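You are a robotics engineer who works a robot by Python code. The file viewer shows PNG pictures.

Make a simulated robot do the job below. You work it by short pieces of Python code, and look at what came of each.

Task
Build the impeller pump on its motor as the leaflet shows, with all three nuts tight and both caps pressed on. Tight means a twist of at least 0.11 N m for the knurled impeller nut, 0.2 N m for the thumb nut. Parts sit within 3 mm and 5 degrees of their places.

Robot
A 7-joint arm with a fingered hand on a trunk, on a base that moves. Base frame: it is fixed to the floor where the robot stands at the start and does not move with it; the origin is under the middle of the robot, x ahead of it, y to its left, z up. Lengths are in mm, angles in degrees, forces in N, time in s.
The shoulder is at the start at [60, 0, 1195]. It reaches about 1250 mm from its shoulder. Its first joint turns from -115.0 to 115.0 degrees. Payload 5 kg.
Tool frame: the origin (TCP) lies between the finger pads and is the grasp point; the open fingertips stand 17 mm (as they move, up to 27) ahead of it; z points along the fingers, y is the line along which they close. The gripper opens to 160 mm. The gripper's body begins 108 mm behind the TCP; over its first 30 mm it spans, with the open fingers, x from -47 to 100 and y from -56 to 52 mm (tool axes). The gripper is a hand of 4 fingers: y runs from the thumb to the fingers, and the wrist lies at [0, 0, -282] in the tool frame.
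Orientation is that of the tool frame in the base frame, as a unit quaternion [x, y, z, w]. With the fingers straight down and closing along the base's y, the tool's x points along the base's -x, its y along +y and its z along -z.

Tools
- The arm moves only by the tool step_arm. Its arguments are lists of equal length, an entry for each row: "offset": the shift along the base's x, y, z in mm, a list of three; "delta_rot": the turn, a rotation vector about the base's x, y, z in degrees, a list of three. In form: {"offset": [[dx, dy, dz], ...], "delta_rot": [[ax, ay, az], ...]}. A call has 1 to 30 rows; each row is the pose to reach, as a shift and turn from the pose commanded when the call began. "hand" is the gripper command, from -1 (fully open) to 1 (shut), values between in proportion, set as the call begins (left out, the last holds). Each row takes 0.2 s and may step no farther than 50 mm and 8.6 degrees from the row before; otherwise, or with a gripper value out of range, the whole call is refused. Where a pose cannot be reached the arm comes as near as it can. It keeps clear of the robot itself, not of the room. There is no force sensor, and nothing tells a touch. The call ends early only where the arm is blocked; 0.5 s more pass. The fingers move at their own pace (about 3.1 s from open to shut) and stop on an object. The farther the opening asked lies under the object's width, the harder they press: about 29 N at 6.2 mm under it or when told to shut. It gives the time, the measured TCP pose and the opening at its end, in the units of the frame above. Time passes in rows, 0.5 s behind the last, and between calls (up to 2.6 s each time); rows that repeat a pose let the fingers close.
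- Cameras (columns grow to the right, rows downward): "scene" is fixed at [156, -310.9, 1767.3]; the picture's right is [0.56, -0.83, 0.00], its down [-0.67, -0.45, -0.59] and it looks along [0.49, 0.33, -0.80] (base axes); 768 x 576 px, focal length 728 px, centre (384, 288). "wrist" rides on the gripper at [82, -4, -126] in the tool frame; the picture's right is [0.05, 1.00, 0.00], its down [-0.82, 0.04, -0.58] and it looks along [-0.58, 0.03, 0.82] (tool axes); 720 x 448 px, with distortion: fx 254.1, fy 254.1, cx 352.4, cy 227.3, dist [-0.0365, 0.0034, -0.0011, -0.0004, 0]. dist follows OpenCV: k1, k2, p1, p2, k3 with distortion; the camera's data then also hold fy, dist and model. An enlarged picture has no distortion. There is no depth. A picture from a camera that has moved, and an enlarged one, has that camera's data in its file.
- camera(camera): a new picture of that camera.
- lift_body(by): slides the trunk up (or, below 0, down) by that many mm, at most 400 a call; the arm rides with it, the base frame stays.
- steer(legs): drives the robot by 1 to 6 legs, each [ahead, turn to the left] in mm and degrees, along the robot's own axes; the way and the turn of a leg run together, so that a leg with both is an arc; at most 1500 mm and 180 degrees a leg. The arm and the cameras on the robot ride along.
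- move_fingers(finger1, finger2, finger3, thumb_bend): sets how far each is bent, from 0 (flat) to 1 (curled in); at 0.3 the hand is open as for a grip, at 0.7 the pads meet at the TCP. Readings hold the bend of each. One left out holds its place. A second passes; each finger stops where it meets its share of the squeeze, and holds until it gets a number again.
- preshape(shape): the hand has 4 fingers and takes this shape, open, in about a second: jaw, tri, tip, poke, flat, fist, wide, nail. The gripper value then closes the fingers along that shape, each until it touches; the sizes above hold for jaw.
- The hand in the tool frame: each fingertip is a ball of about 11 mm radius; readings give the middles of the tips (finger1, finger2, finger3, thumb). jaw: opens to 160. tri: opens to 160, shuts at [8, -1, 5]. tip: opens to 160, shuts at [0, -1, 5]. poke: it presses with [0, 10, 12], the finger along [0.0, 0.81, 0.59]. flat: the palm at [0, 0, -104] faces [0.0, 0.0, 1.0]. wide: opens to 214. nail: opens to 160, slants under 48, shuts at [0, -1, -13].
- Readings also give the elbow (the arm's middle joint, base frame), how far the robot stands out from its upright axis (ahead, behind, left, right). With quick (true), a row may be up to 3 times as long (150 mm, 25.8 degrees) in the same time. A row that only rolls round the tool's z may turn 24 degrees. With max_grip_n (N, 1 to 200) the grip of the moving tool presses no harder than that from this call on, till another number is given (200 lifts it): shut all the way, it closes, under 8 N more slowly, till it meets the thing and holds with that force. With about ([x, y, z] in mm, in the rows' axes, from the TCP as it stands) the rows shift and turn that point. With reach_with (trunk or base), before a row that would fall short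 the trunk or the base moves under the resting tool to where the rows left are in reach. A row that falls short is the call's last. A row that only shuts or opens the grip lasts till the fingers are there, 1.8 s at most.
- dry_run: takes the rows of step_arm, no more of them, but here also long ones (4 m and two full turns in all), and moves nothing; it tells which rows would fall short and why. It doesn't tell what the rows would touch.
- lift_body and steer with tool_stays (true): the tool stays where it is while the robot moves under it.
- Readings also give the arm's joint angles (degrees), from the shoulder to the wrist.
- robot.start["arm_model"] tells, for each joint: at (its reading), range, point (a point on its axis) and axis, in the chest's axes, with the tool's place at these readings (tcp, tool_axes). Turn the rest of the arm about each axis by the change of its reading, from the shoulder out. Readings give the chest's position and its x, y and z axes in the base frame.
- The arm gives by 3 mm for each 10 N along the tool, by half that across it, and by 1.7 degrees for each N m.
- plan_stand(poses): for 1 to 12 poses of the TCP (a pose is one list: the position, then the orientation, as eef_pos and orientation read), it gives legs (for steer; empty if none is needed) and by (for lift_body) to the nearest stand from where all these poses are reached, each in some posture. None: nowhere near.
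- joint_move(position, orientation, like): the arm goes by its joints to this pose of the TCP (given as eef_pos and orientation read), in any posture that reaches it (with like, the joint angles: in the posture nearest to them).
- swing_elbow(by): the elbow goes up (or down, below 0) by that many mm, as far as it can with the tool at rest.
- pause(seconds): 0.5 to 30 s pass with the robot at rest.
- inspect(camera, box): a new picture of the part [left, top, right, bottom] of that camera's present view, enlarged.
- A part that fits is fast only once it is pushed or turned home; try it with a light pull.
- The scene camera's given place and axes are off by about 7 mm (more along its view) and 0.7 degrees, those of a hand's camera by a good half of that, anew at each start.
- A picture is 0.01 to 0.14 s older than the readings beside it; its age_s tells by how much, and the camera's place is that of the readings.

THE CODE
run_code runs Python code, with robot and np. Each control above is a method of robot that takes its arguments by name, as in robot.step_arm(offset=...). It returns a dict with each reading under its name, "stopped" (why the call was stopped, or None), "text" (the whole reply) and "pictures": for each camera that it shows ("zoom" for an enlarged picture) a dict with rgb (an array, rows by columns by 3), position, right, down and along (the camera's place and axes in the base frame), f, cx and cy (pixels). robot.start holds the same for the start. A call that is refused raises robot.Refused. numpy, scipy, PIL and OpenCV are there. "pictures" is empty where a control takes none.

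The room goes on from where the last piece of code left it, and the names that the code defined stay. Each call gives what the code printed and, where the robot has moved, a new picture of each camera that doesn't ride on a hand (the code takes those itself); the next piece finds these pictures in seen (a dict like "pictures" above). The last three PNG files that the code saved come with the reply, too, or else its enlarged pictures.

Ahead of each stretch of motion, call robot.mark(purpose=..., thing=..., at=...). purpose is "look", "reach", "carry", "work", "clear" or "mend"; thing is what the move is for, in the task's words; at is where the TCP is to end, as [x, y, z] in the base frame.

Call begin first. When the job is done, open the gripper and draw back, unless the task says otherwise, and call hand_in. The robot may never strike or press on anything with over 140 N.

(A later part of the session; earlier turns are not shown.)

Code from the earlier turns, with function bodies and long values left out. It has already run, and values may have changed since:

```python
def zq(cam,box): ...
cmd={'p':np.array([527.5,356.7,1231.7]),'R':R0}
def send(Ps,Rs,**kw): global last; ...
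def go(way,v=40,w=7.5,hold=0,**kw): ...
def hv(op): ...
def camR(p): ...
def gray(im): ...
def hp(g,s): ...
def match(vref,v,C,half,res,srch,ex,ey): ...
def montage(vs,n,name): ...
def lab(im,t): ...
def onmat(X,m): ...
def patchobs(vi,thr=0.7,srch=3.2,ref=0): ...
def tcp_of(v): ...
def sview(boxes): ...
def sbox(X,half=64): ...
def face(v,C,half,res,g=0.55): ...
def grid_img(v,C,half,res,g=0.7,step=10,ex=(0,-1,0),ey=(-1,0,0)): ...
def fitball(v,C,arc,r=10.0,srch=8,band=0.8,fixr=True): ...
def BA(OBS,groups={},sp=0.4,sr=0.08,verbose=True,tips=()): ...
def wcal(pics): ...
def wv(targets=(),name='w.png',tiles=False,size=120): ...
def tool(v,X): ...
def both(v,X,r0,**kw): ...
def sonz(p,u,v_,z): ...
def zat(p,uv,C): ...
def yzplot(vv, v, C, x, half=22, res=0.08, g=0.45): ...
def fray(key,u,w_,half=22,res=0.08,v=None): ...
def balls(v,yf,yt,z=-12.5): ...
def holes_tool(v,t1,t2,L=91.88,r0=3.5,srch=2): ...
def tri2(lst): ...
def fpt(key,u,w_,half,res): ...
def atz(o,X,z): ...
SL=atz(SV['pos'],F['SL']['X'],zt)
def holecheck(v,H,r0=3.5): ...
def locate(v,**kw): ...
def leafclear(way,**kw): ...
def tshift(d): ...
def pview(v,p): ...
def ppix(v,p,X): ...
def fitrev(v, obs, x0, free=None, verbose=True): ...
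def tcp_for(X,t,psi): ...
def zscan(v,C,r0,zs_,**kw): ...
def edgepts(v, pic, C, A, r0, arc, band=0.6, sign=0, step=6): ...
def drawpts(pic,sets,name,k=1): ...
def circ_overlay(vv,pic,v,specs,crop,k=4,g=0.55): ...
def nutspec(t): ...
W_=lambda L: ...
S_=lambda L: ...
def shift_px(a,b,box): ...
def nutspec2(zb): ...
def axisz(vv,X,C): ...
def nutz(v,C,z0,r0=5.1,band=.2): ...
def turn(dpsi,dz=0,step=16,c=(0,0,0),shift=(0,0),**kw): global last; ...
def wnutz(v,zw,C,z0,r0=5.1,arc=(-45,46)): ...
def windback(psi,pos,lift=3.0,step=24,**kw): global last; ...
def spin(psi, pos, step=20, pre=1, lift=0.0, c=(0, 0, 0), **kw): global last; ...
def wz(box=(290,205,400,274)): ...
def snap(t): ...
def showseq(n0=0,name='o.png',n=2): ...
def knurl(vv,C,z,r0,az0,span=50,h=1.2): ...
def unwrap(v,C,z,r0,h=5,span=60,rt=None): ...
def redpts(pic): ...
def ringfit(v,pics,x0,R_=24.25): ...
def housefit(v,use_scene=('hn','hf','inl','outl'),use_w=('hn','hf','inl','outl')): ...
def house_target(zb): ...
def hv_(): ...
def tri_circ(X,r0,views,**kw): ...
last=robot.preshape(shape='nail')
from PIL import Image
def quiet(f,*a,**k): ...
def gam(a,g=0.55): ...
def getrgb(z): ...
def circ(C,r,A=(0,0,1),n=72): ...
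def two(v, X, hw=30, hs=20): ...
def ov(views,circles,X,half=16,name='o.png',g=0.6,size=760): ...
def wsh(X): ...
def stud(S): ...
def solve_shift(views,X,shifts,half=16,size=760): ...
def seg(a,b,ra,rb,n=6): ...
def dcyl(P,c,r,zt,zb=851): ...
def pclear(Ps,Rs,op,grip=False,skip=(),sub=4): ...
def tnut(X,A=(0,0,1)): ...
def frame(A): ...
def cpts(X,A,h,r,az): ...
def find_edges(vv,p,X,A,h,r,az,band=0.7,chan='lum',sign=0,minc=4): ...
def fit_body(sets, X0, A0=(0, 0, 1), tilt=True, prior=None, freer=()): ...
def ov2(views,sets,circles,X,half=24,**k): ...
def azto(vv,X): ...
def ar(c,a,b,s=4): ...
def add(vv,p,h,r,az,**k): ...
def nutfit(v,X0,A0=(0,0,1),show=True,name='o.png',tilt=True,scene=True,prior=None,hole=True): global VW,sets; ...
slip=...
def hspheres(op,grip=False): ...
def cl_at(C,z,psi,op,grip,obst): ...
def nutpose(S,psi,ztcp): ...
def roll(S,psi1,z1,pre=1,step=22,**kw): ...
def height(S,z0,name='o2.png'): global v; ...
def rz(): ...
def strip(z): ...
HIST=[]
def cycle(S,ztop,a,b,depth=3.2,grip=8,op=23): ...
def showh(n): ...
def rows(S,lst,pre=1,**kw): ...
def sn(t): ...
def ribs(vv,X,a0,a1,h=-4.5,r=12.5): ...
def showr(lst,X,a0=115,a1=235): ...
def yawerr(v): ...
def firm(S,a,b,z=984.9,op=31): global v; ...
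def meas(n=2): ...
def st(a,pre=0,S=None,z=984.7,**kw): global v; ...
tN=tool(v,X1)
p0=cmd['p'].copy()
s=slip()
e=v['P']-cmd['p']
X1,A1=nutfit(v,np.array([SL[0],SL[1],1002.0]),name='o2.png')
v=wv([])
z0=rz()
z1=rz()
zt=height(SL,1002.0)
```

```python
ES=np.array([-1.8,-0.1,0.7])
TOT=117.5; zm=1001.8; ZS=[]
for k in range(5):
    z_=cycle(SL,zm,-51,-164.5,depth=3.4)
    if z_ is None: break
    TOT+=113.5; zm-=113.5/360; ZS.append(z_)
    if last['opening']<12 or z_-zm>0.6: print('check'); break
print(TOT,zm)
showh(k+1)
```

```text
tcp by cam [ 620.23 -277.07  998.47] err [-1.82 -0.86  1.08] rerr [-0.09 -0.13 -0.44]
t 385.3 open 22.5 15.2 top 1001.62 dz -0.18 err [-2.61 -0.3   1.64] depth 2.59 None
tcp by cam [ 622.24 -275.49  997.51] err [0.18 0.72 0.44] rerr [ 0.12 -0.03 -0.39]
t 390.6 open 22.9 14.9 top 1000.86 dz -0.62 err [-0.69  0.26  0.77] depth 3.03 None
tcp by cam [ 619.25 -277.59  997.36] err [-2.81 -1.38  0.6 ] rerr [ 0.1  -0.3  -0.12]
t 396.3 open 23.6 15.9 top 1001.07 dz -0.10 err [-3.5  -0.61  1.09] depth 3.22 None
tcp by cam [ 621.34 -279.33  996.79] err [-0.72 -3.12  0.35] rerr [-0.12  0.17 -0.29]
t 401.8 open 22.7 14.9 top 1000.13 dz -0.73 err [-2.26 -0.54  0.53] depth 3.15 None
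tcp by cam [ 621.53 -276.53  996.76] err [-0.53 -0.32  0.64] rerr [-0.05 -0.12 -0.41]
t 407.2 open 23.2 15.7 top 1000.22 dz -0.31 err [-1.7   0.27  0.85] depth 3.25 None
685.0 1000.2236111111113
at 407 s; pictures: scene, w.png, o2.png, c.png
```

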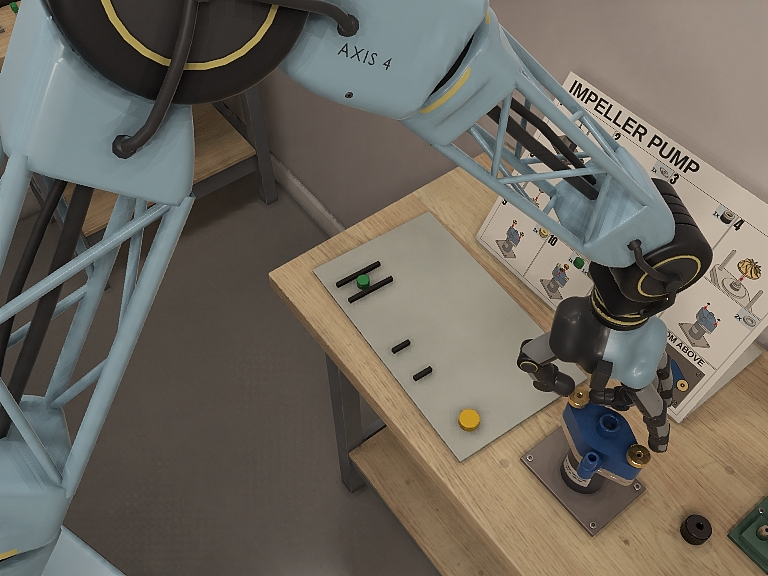

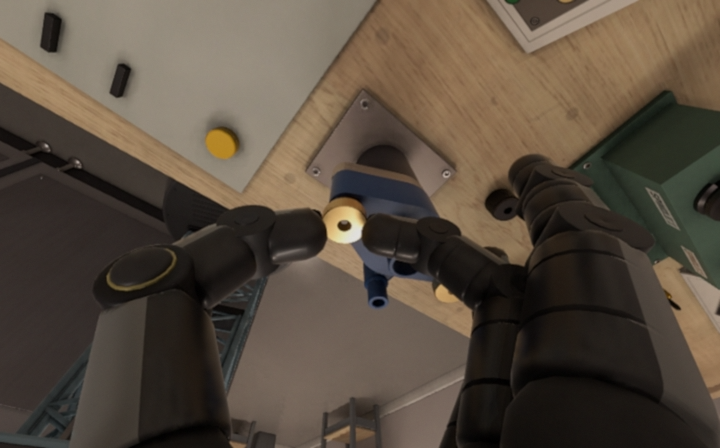

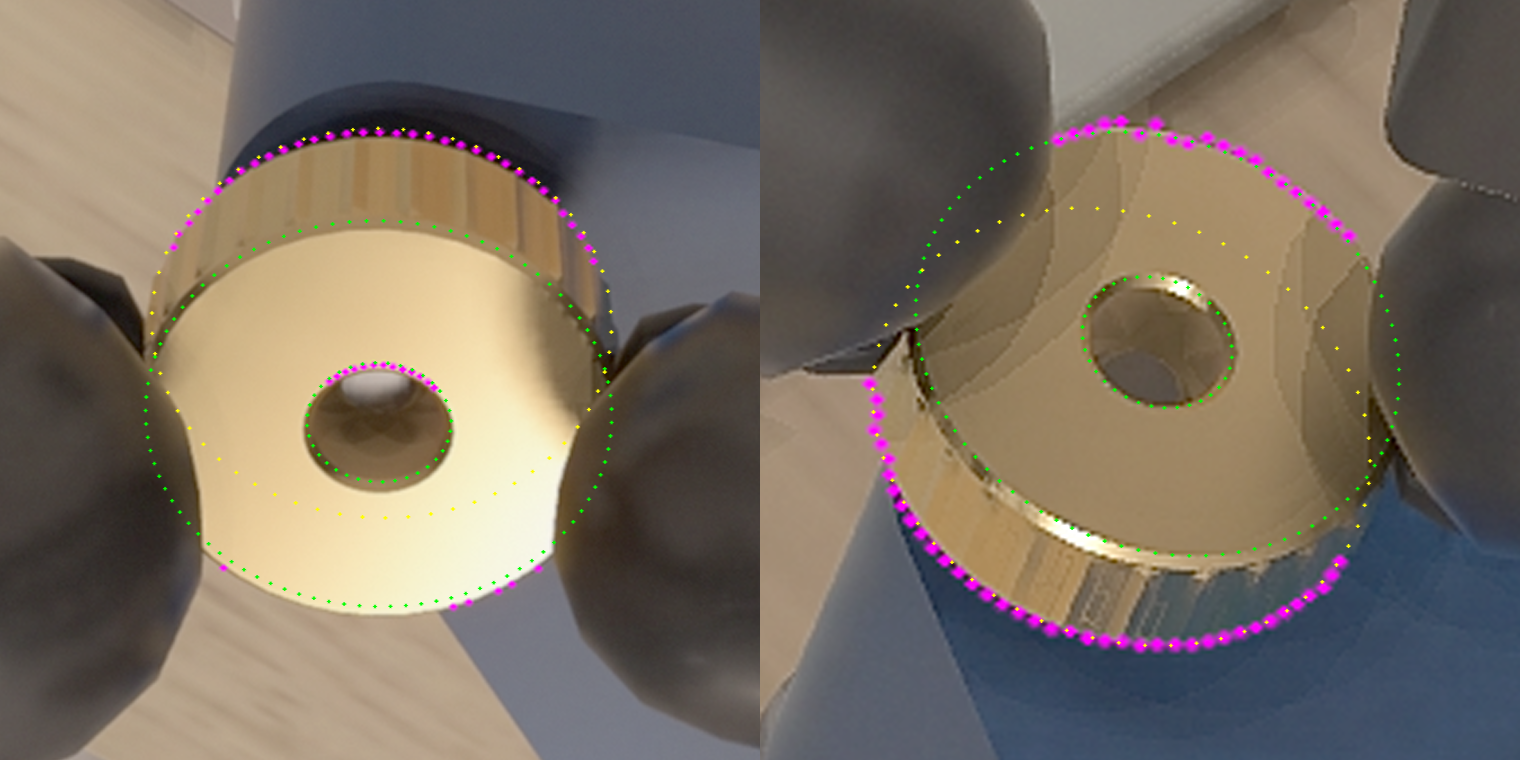

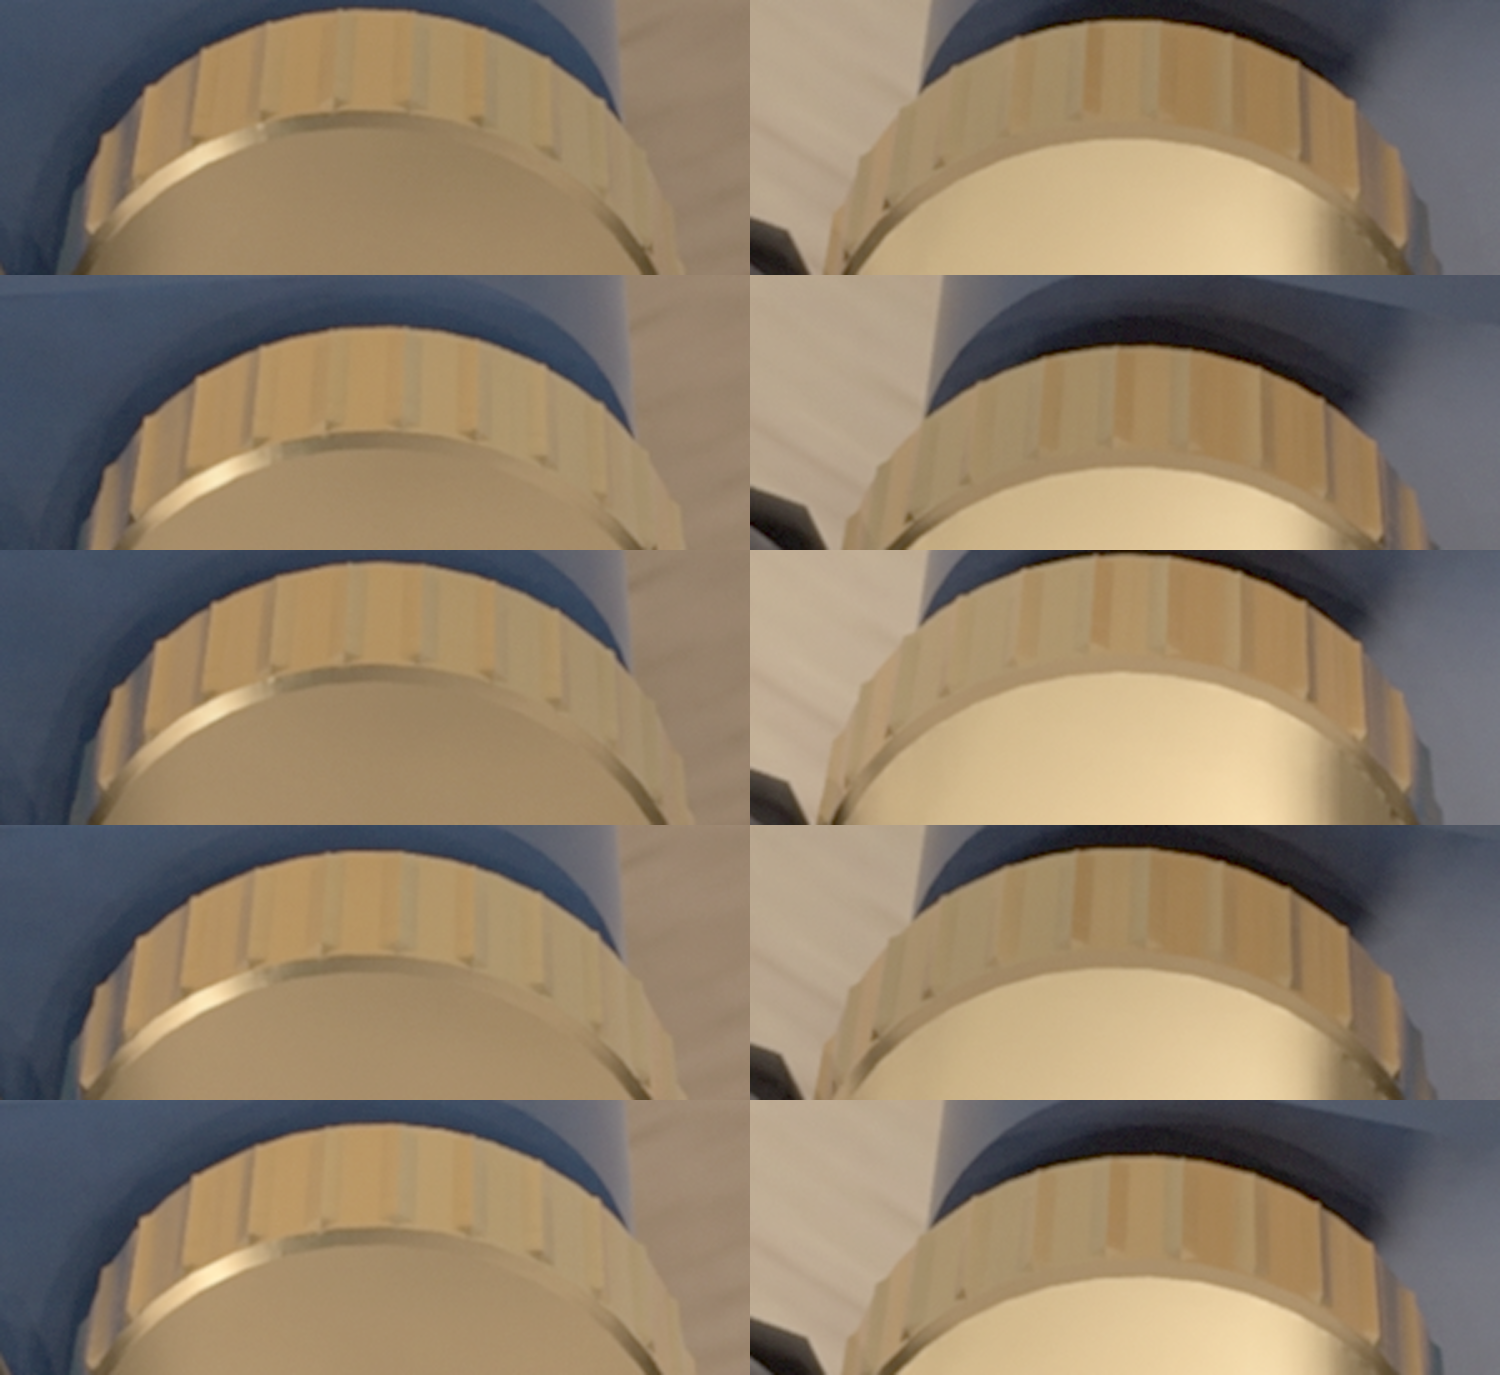

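```python
ES=np.array([-2.0,-0.1,0.7])
for k in range(7):
    a=-51.5 if zm>999.2 else -53
    z_=cycle(SL,zm,a,-164.5,depth=3.4)
    if z_ is None: break
    TOT+=164.5+a; zm-=(164.5+a)/360; ZS.append(z_)
    if last['opening']<12 or z_-zm>0.6: print('check'); break
print(TOT,zm)
showh(min(k+1,4))
```

```text
tcp by cam [ 619.68 -277.19  997.57] err [-2.58 -0.97  1.76] rerr [ 0.03  0.14 -0.38]
t 412.5 open 22.3 14.2 top 999.76 dz -0.46 err [-2.44 -0.5   1.11] depth 2.84 None
tcp by cam [ 619.88 -277.84  997.69] err [-2.37 -1.63  2.19] rerr [ 0.04  0.22 -0.17]
t 418.2 open 23.8 15.9 top 999.53 dz -0.38 err [-2.8  -0.68  1.29] depth 2.75 None
tcp by cam [ 621.57 -277.13  996.63] err [-0.69 -0.92  1.45] rerr [ 0.14 -0.3  -0.32]
t 423.7 open 22.5 14.5 top 999.54 dz -0.05 err [-1.69 -0.36  0.57] depth 3.80 None
tcp by cam [ 621.05 -278.91  995.83] err [-1.21 -2.7   0.96] rerr [ 0.15 -0.07 -0.6 ]
t 429.2 open 23.3 15.5 top 998.86 dz -0.42 err [-2.9  -1.02  0.6 ] depth 3.39 None
tcp by cam [ 620.43 -277.67  996.94] err [-1.82 -1.45  2.38] rerr [-0.05  0.23 -0.24]
t 434.6 open 22.8 14.9 top 998.67 dz -0.30 err [-2.52 -0.57  1.18] depth 2.93 None
tcp by cam [ 622.62 -276.31  994.78] err [ 0.36 -0.1   0.53] rerr [ 0.1  -0.13 -0.25]
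t 440.2 open 22.6 15.8 top 998.30 dz -0.36 err [-1.49  0.19  0.78] depth 3.27 None
tcp by cam [ 620.94 -278.29  995.68] err [-1.32 -2.08  1.75] rerr [-0.02  0.2  -0.37]
t 445.8 open 22.7 16.2 top 998.07 dz -0.28 err [-2.28 -0.74  0.88] depth 3.25 None
1471.5 998.038888888889
at 446 s; pictures: scene, w.png, o2.png, c.png
```

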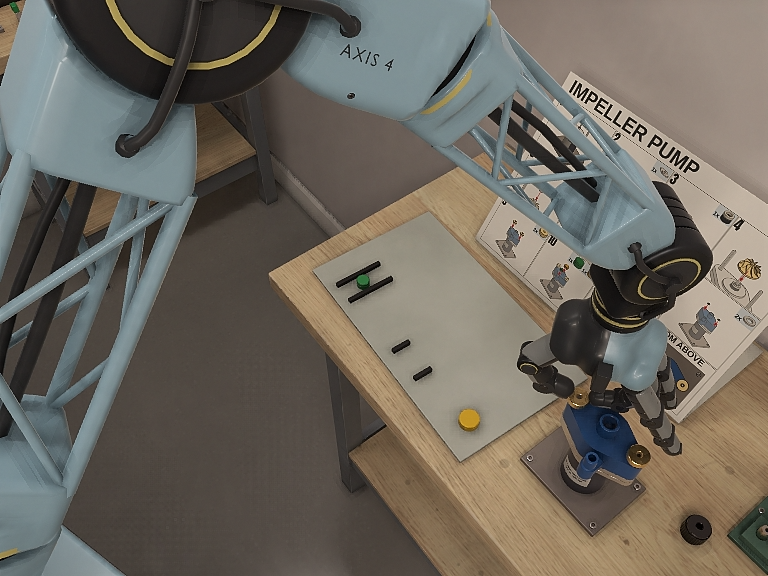

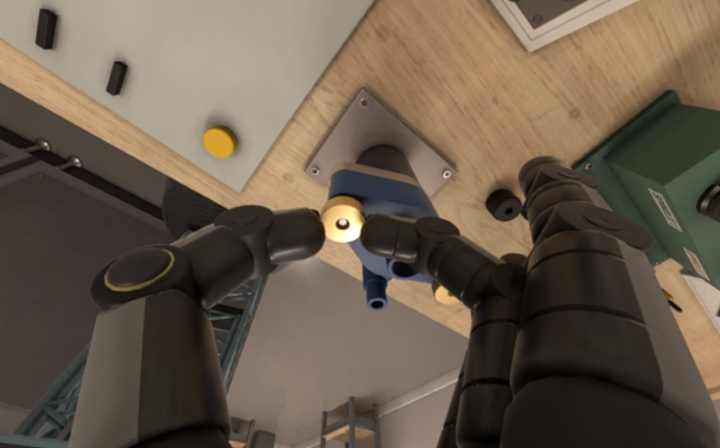

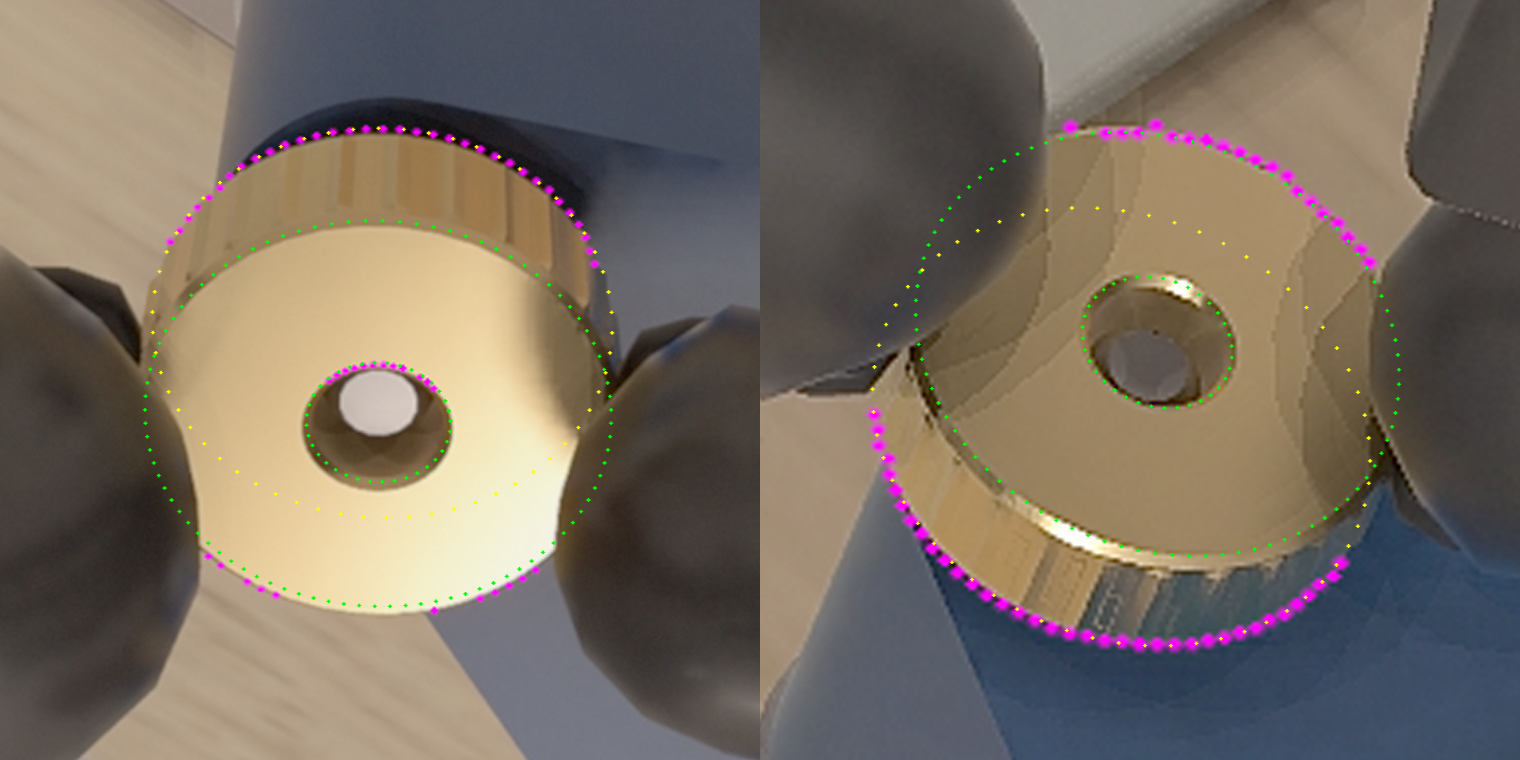

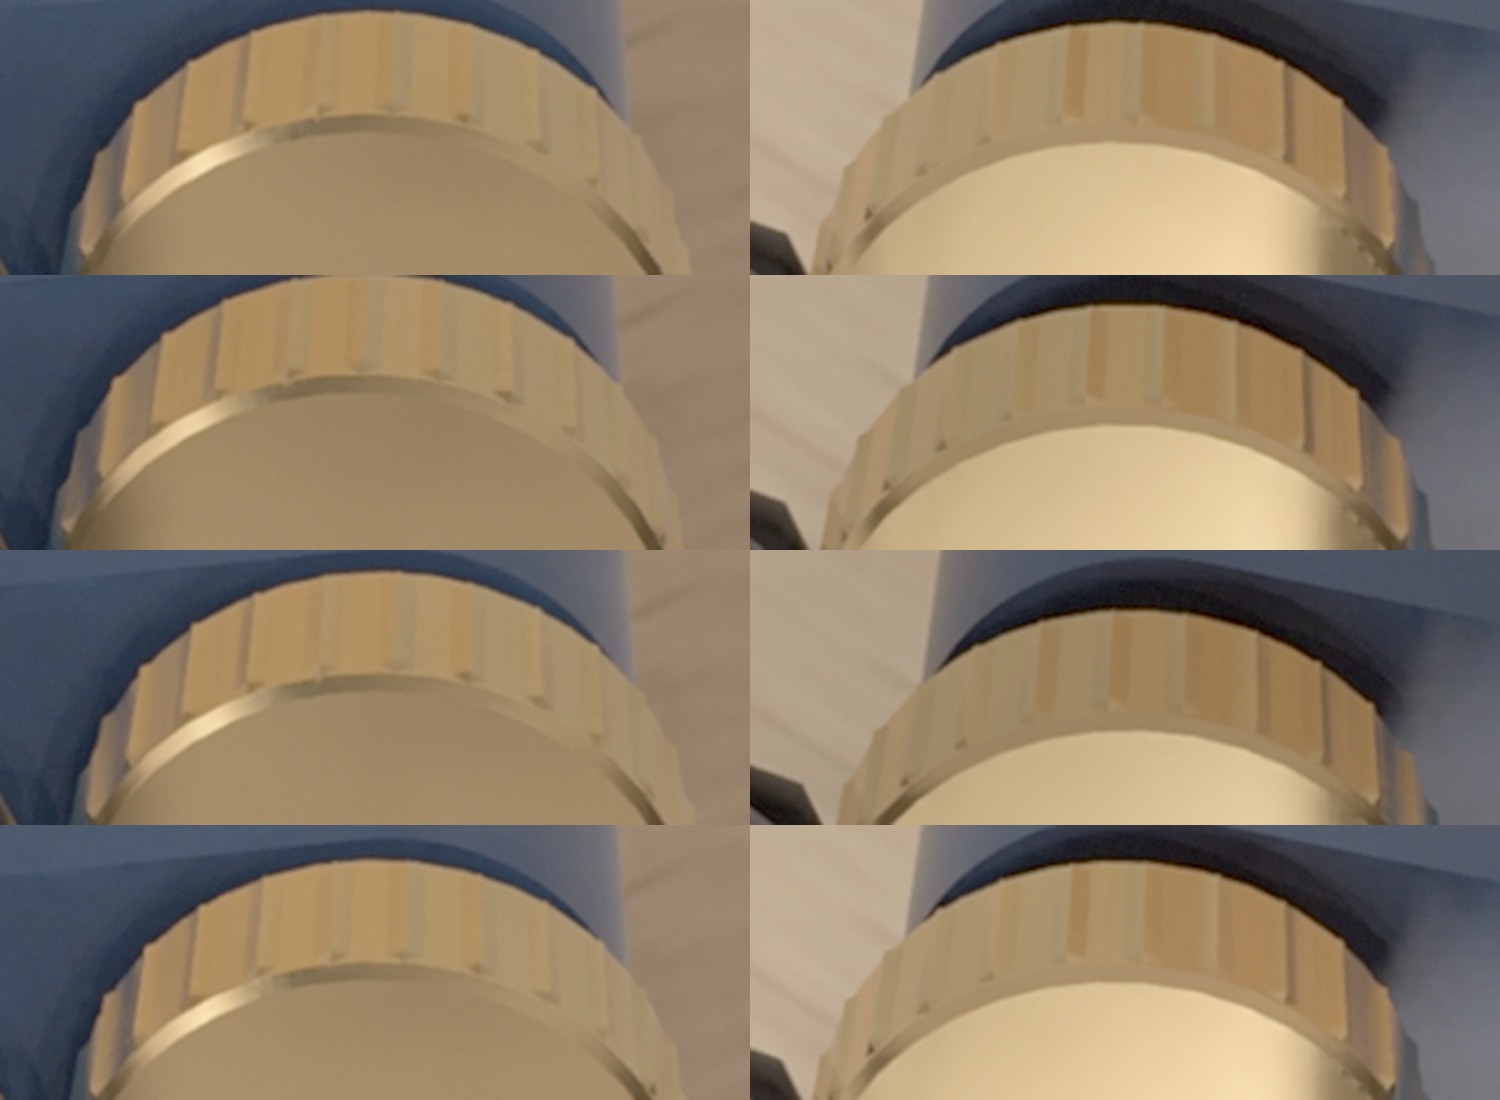

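```python
ES=np.array([-1.5,-0.1,0.9]); tP=np.array([0,-0.3,0.])
z_=cmd['p'][2]+ES[2]
r=rows(SL,[(-155,z_),(-135,z_),(-114,z_-0.2),(-95,z_-0.5),(-86.6,992.8),(-78.2,990.3),(-69.8,987.8),(-63,985.7),(-60,984.8)],hand=hv(32),max_grip_n=40)
v=wv([]); _=locate(v)
Xn=np.array([SL[0],SL[1],998.0])
print(tool(v,Xn),yawerr(v))
VW=two(v,Xn,hw=48); ov(VW,tnut(Xn),Xn-[0,0,4],half=24)
SEQ2=[]; sn('open')
```

```text
t 449.2 stop None pos [621.1, -277.1, 984.0] err [-0.56 -1.56  0.1 ] rerr [-0.31 -0.08  0.25] open 31.2 q [25.5, 31.8, -0.7, 108.9, 0.2, 39.2, -56.4]
   tips [[30.4, 125.3, -15.5], [-0.2, 26.2, -12.0], [-29.8, 125.0, -15.2], [-0.5, -29.1, -13.6]]
tcp by cam [ 622.56 -277.25  984.6 ] err [ 0.9  -1.72  0.7 ] rerr [-0.29 -0.07  0.12]
located n 25 d [-2.13  0.98  0.71  0.   -0.02  0.05] sd [0.29 0.19 0.2 ] rms 1.04 tcp [ 620.53 -276.22  985.33] err [-1.13 -0.69  1.43] rerr [-0.29 -0.09  0.17]
[  0.63  -0.34 -12.68] 0.1741376639335416
at 449 s; pictures: scene, w.png, o.png
```

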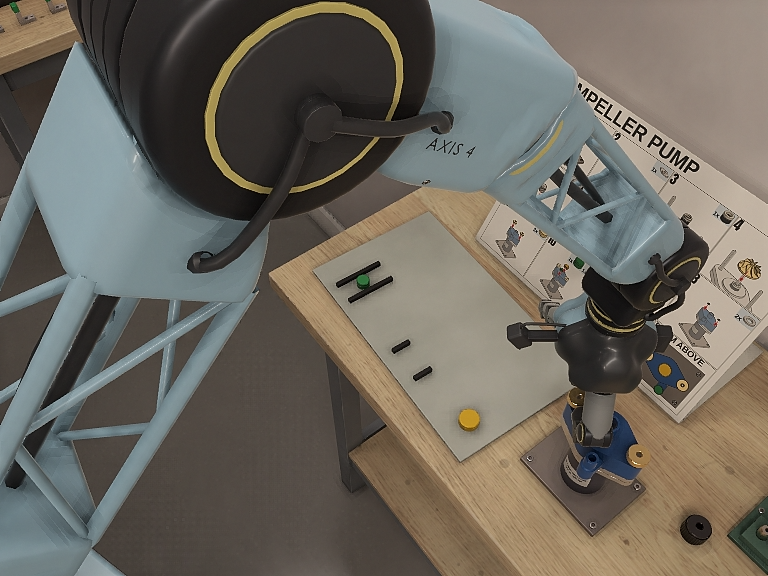

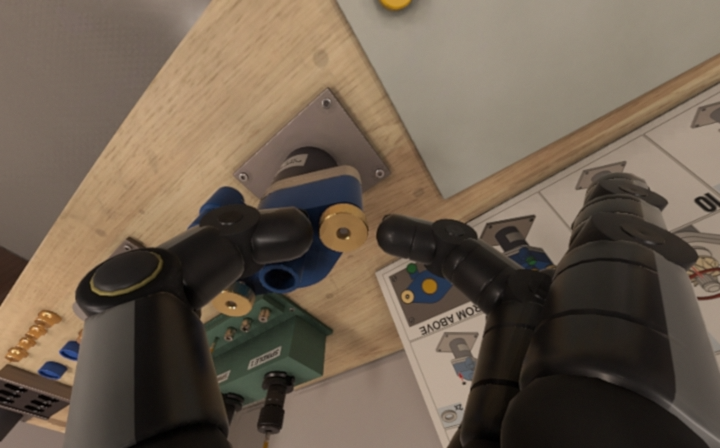

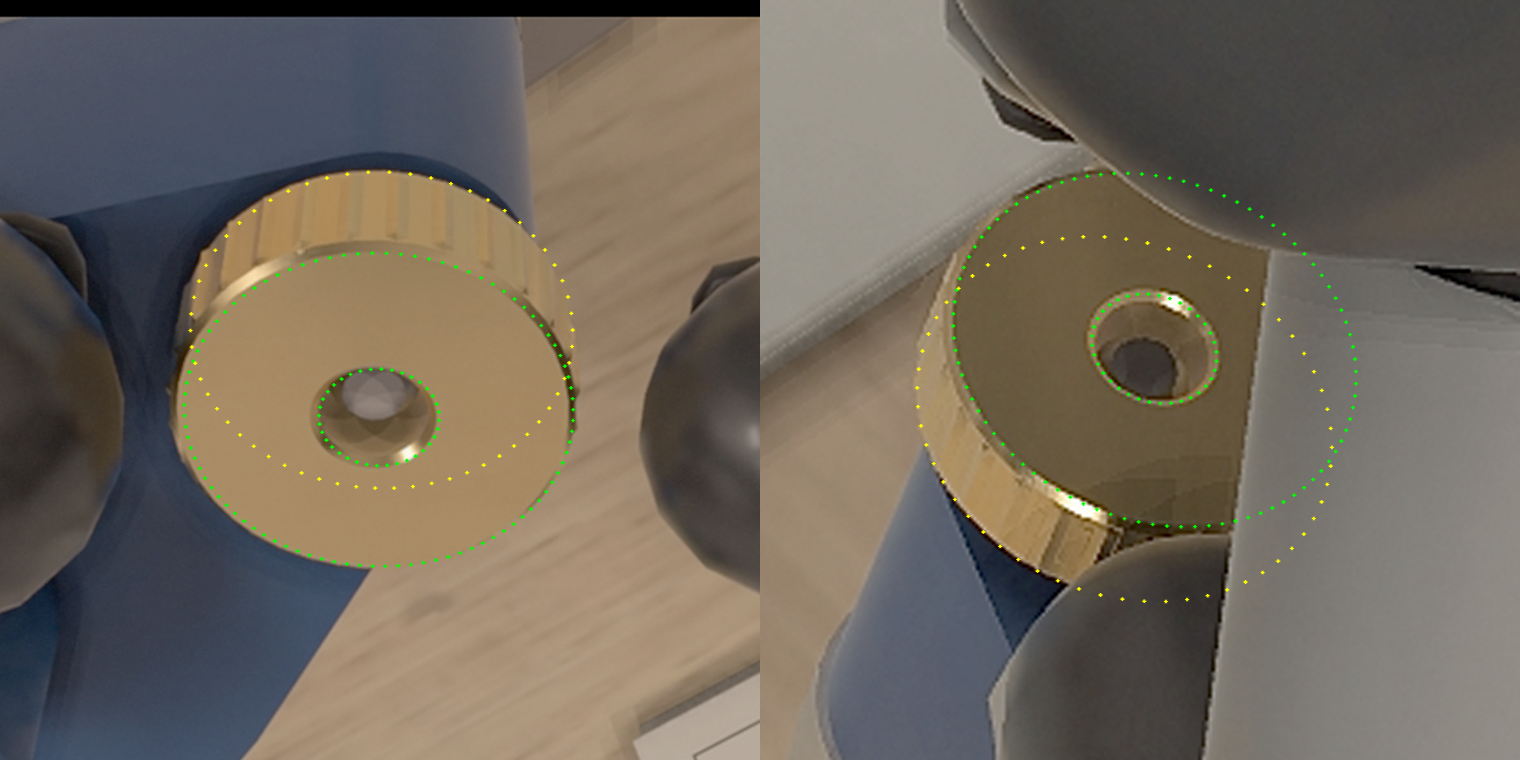

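```python
ES=np.array([-1.6,-0.3,1.0])
def stl(a,pre=0,**kw):
    st(a,pre=pre,S=SL,z=984.8,**kw); return yawerr(v)
y=stl(-105,pre=2,hand=1,max_grip_n=40)
for a in (-130,-147,-162):
    if y>0.7: break
    y=stl(a)
showr(SEQ2,Xn,a0=125,a1=245)
```

```text
tcp by cam [ 622.54 -276.23  984.43] err [ 0.75 -0.67  0.63] rerr [ 0.12  0.32 -0.14]
-105 t 451.8 open 18.0 rot [ 0.08  0.37 -0.11] err [-1.49 -0.78  1.04] nut in tool [  0.44  -0.62 -13.16] [16.5, 32.6, -12.3, 108.5, 10.2, 40.4, -19.6]
tcp by cam [ 621.29 -275.64  984.29] err [-0.45  0.04  0.49] rerr [0.21 0.15 0.13]
-130 t 453.0 open 17.6 rot [0.14 0.23 0.23] err [-1.91 -0.85  1.18] nut in tool [  0.61  -0.48 -13.02] [12.0, 33.2, -18.3, 108.7, 15.3, 40.8, 0.7]
tcp by cam [ 620.15 -276.57  984.82] err [-1.52 -0.83  1.02] rerr [ 0.13 -0.06  0.12]
-147 t 453.9 open 17.5 rot [0.1  0.08 0.37] err [-2.22 -0.52  1.11] nut in tool [  0.64  -0.17 -13.09] [8.9, 33.7, -22.3, 108.8, 18.9, 41.2, 14.6]
tcp by cam [ 619.54 -277.72  986.18] err [-2.05 -1.95  2.38] rerr [ 0.   -0.24  0.14]
-162 t 454.6 open 17.5 rot [ 0.1  -0.2   0.33] err [-2.12 -0.56  1.18] nut in tool [  0.63  -0.39 -13.02] [5.2, 34.6, -27.1, 109.0, 23.2, 41.7, 26.0]
at 455 s; pictures: scene, w.png, c.png
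```

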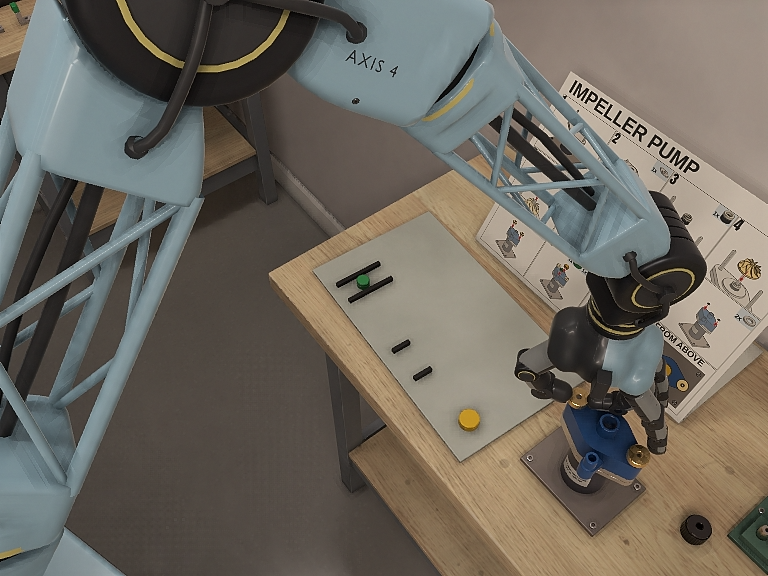

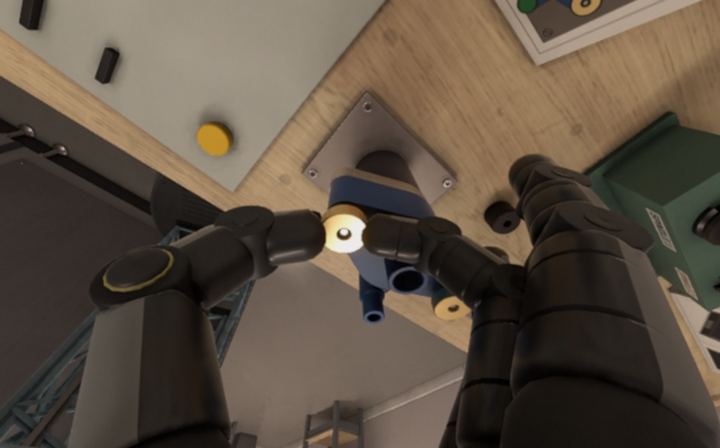

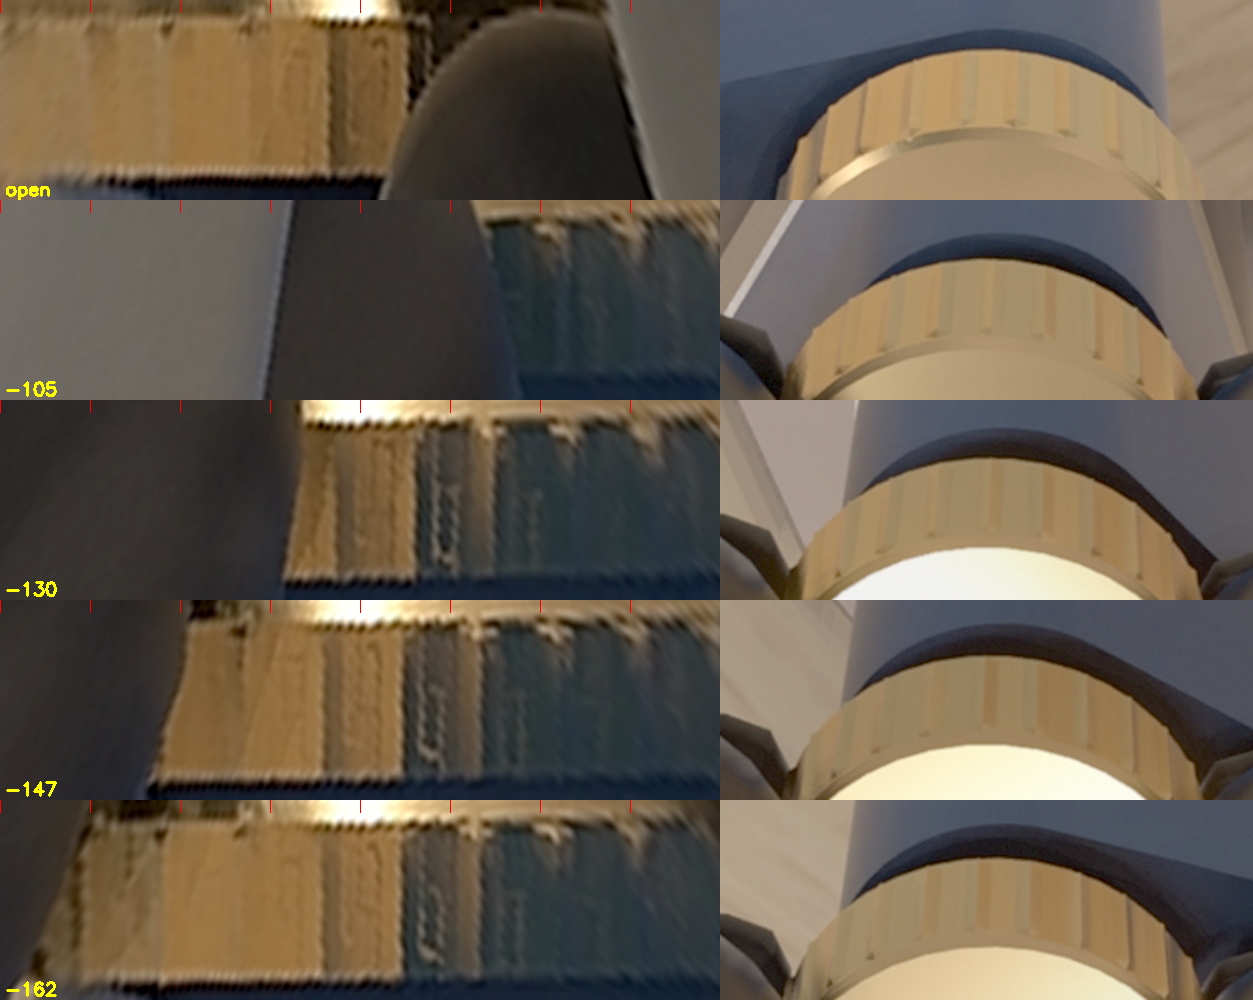

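```python
def release():
    global v
    v=wv([]); _=quiet(locate,v)
    y0=np.degrees((v['T']*cmd['R'].inv()).as_rotvec()); e0=v['P']-cmd['p']
    r=send([cmd['p'].copy()],[cmd['R']],hand=hv(31),max_grip_n=40)
    sn('rel'); v=wv([]); _=quiet(locate,v)
    y1=np.degrees((v['T']*cmd['R'].inv()).as_rotvec()); e1=v['P']-cmd['p']
    print('before',y0.round(2),'spring',(e1-e0).round(2),(y1-y0).round(2),'N m',round((y0-y1)[2]/1.7,2))
release()
showr(SEQ2[-2:],Xn,a0=125,a1=245)
```

```text
tcp by cam [ 619.54 -277.72  986.18] err [-2.05 -1.95  2.38] rerr [ 0.   -0.24  0.14]
t 456.3 stop None pos [620.3, -274.5, 983.6] err [-1.3   1.27 -0.2 ] rerr [ 0.05 -0.34 -0.05] open 31.6 q [5.0, 34.6, -27.2, 109.2, 23.2, 41.4, 26.3]
   tips [[30.1, 121.3, -10.7], [-0.5, 25.1, -11.2], [-29.7, 124.3, -14.8], [0.4, -28.7, -14.0]]
tcp by cam [ 618.46 -275.89  983.77] err [-3.14 -0.12 -0.03] rerr [-0.23 -0.33 -0.05]
before [ 0.1  -0.21  0.34] spring [-0.64  1.13 -0.56] [-0.28 -0.1  -0.33] N m 0.2
at 456 s; pictures: scene, w.png, c.png
```

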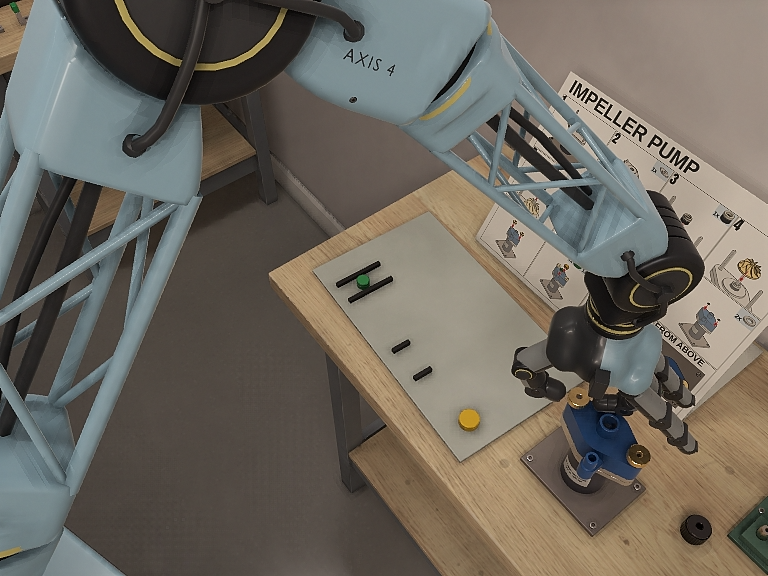

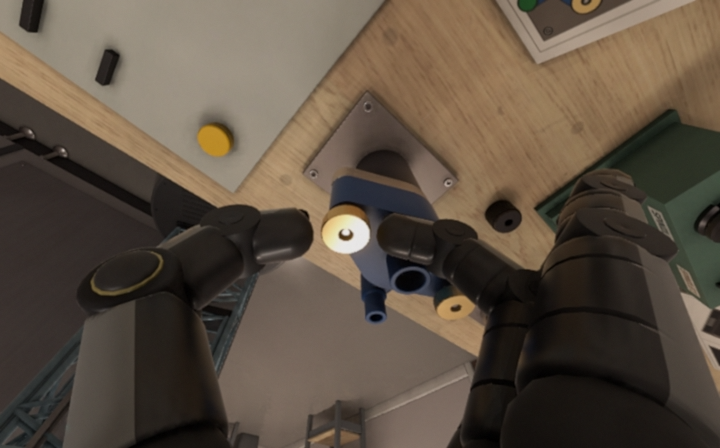

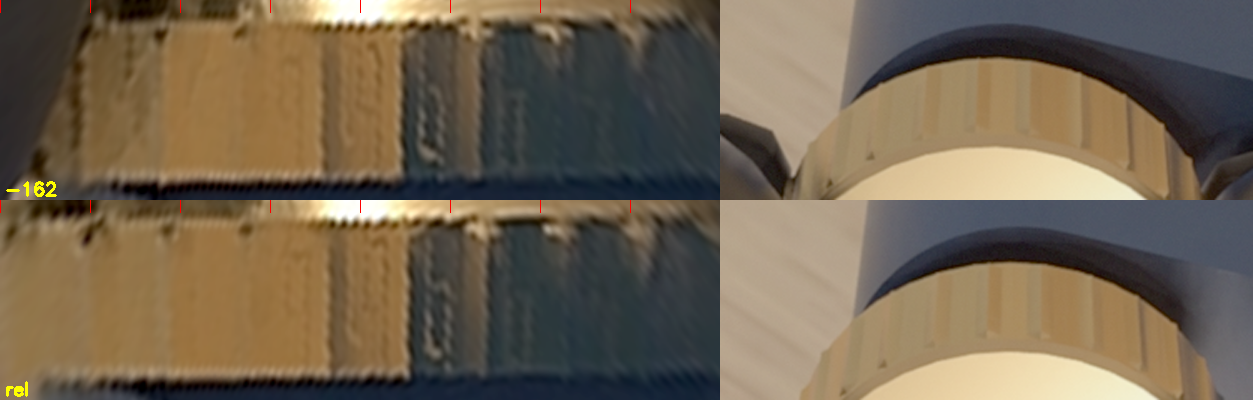

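```python
ES=np.array([-1.9,0.0,0.9])
r=rows(SL,[(-151,984.7),(-129,984.7),(-118,984.7)],pre=0)
v=wv([]); _=quiet(locate,v); ybase=yawerr(v); print(ybase,tool(v,Xn))
SEQ2=[]; sn('open')
y=stl(-127,pre=3,hand=1,max_grip_n=40)
for a in (-136,-145,-154,-162):
    if y>0.8: break
    y=stl(a)
showr(SEQ2,Xn,a0=125,a1=245)
```

```text
t 457.5 stop None pos [621.7, -276.8, 984.8] err [-0.37 -0.87  1.  ] rerr [-0.04 -0.16  0.26] open 31.6 q [13.7, 32.8, -16.0, 108.9, 13.5, 39.9, -9.9]
   tips [[30.5, 124.7, -15.1], [-0.5, 25.1, -11.2], [-30.6, 124.7, -15.3], [0.4, -28.7, -14.0]]
tcp by cam [ 622.44 -276.24  984.41] err [ 0.37 -0.31  0.61] rerr [-0.08 -0.33  0.29]
0.3124305745760036 [  0.31  -0.75 -13.28]
tcp by cam [ 620.77 -275.67  983.23] err [-1.28  0.3  -0.67] rerr [0.19 0.07 0.23]
-127 t 459.6 open 17.7 rot [0.12 0.15 0.3 ] err [-1.73 -0.38  0.93] nut in tool [  0.2   -0.71 -13.17] [12.0, 33.2, -18.2, 108.6, 15.3, 40.7, -2.4]
tcp by cam [ 621.85 -277.87  984.43] err [-0.16 -1.87  0.53] rerr [-0.07  0.16  0.38]
-136 t 460.4 open 17.2 rot [-0.03  0.25  0.48] err [-1.8  -0.76  1.49] nut in tool [  0.42  -0.95 -12.61] [10.2, 33.5, -20.4, 108.7, 17.0, 40.9, 5.1]
tcp by cam [ 621.68 -277.85  984.78] err [-0.29 -1.82  0.88] rerr [-0.19  0.01  0.2 ]
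-145 t 461.1 open 17.3 rot [-0.05  0.21  0.54] err [-1.92 -0.42  1.15] nut in tool [  0.22  -0.65 -12.95] [8.5, 33.9, -22.6, 108.7, 18.9, 41.1, 12.7]
tcp by cam [ 622.13 -276.98  984.58] err [ 0.2  -0.92  0.68] rerr [0.11 0.12 0.22]
-154 t 461.8 open 17.3 rot [0.1  0.3  0.45] err [-1.58 -0.44  1.45] nut in tool [ -0.13  -0.88 -12.64] [7.1, 34.3, -24.7, 108.6, 20.8, 41.7, 19.9]
tcp by cam [ 621.39 -277.44  984.83] err [-0.5  -1.36  0.93] rerr [-0.19 -0.13  0.51]
-162 t 462.3 open 17.3 rot [-0.05  0.03  0.74] err [-1.95 -0.1   0.97] nut in tool [  0.07  -0.37 -13.13] [5.7, 34.6, -26.5, 108.8, 22.5, 41.7, 26.3]
at 462 s; pictures: scene, w.png, c.png
```

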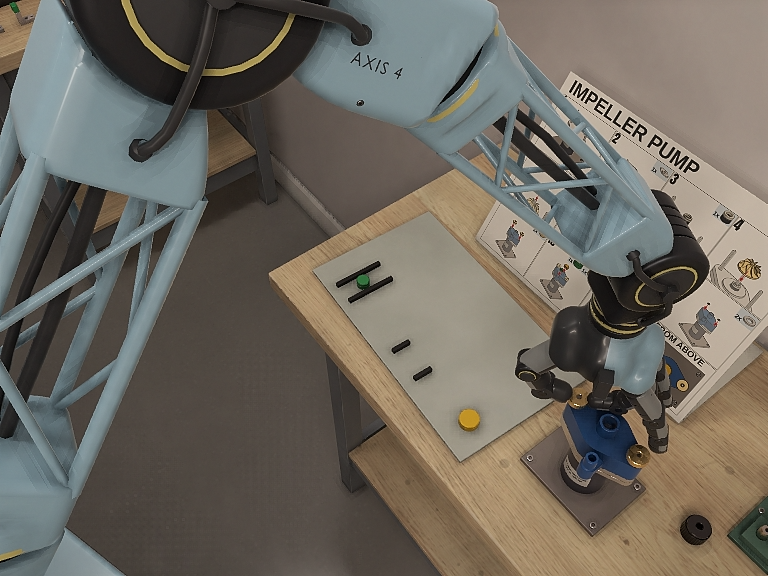

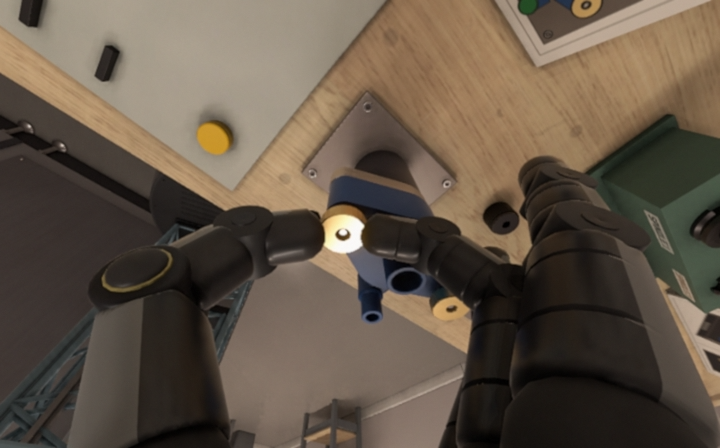

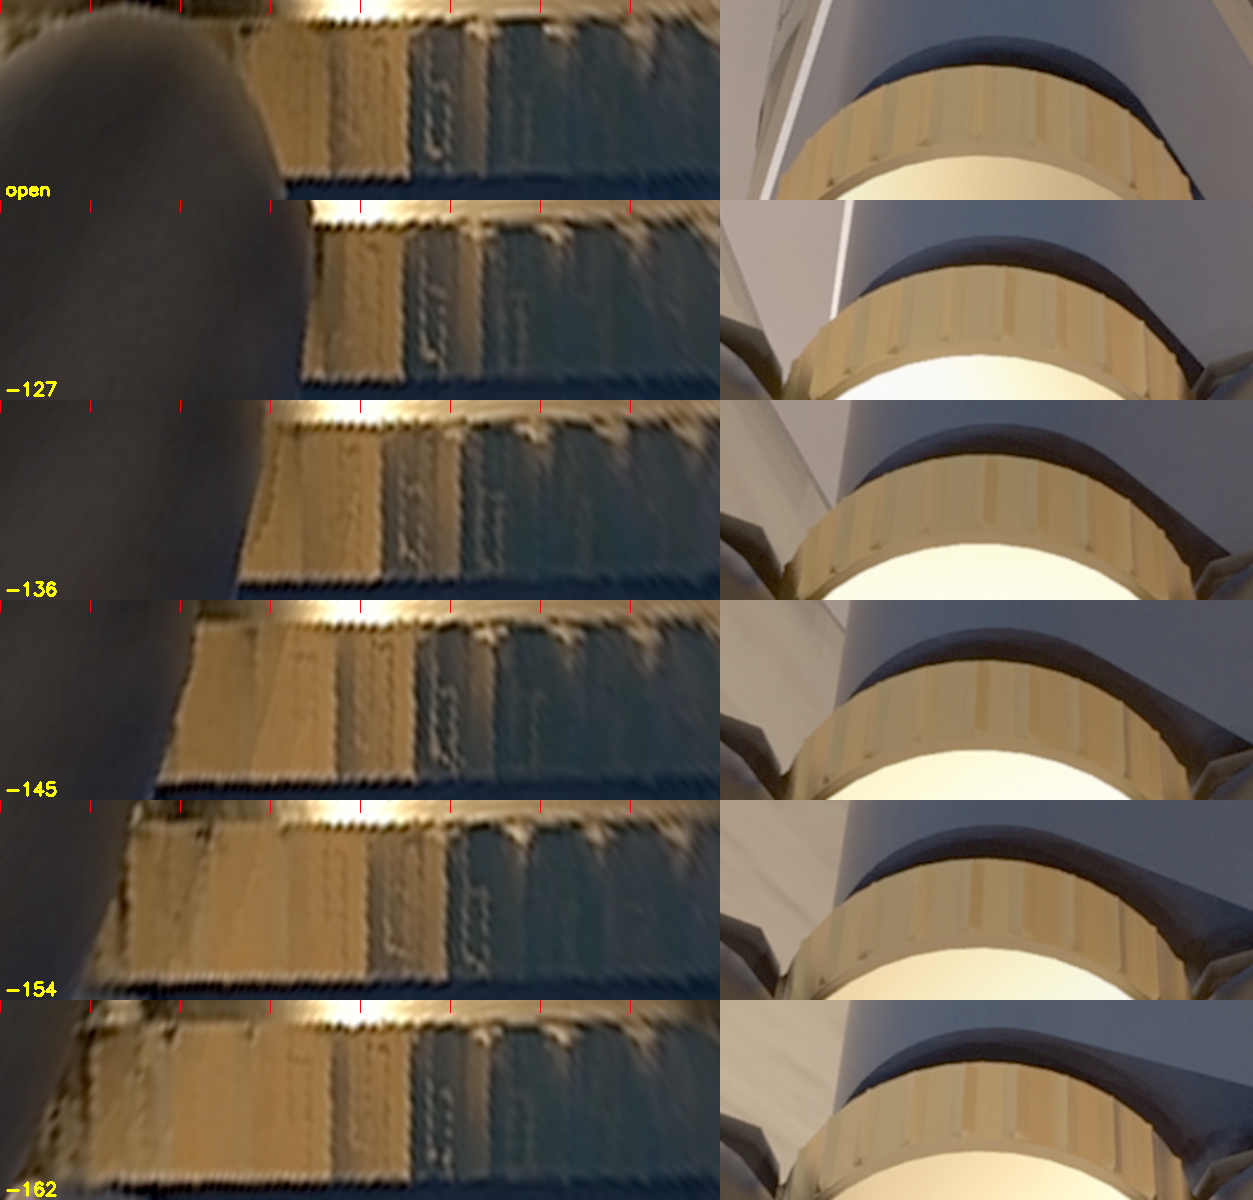

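```python
robot.mark(purpose='clear',thing='thumb nut',at=[float(x) for x in cmd['p']])
release()
showr(SEQ2[-2:],Xn,a0=125,a1=245)
a=zq('scene',[437,396,501,444]); b=zq('scene',[331,258,395,306]); c=zq('scene',[560,400,640,490])
Image.fromarray(np.hstack([gam(a['rgb'],.8),gam(b['rgb'],.7)])).save('o.png')
Image.fromarray(gam(c['rgb'],.7)).save('o2.png')
```

```text
tcp by cam [ 621.39 -277.44  984.83] err [-0.5  -1.36  0.93] rerr [-0.19 -0.13  0.51]
t 463.8 stop None pos [623.0, -277.7, 983.9] err [ 1.1  -1.63  0.  ] rerr [-0.1  -0.13  0.19] open 32.7 q [5.4, 34.6, -26.7, 108.9, 22.5, 41.5, 26.8]
   tips [[30.2, 124.0, -14.3], [0.1, 27.4, -11.2], [-29.6, 119.5, -10.8], [-0.4, -29.4, -13.7]]
tcp by cam [ 621.23 -277.65  985.17] err [-0.67 -1.58  1.27] rerr [-0.23 -0.11  0.07]
before [-0.03  0.03  0.74] spring [ 0.42 -0.49 -0.35] [-0.17 -0.09 -0.68] N m 0.4
at 464 s; pictures: scene, c.png, o.png, o2.png
```

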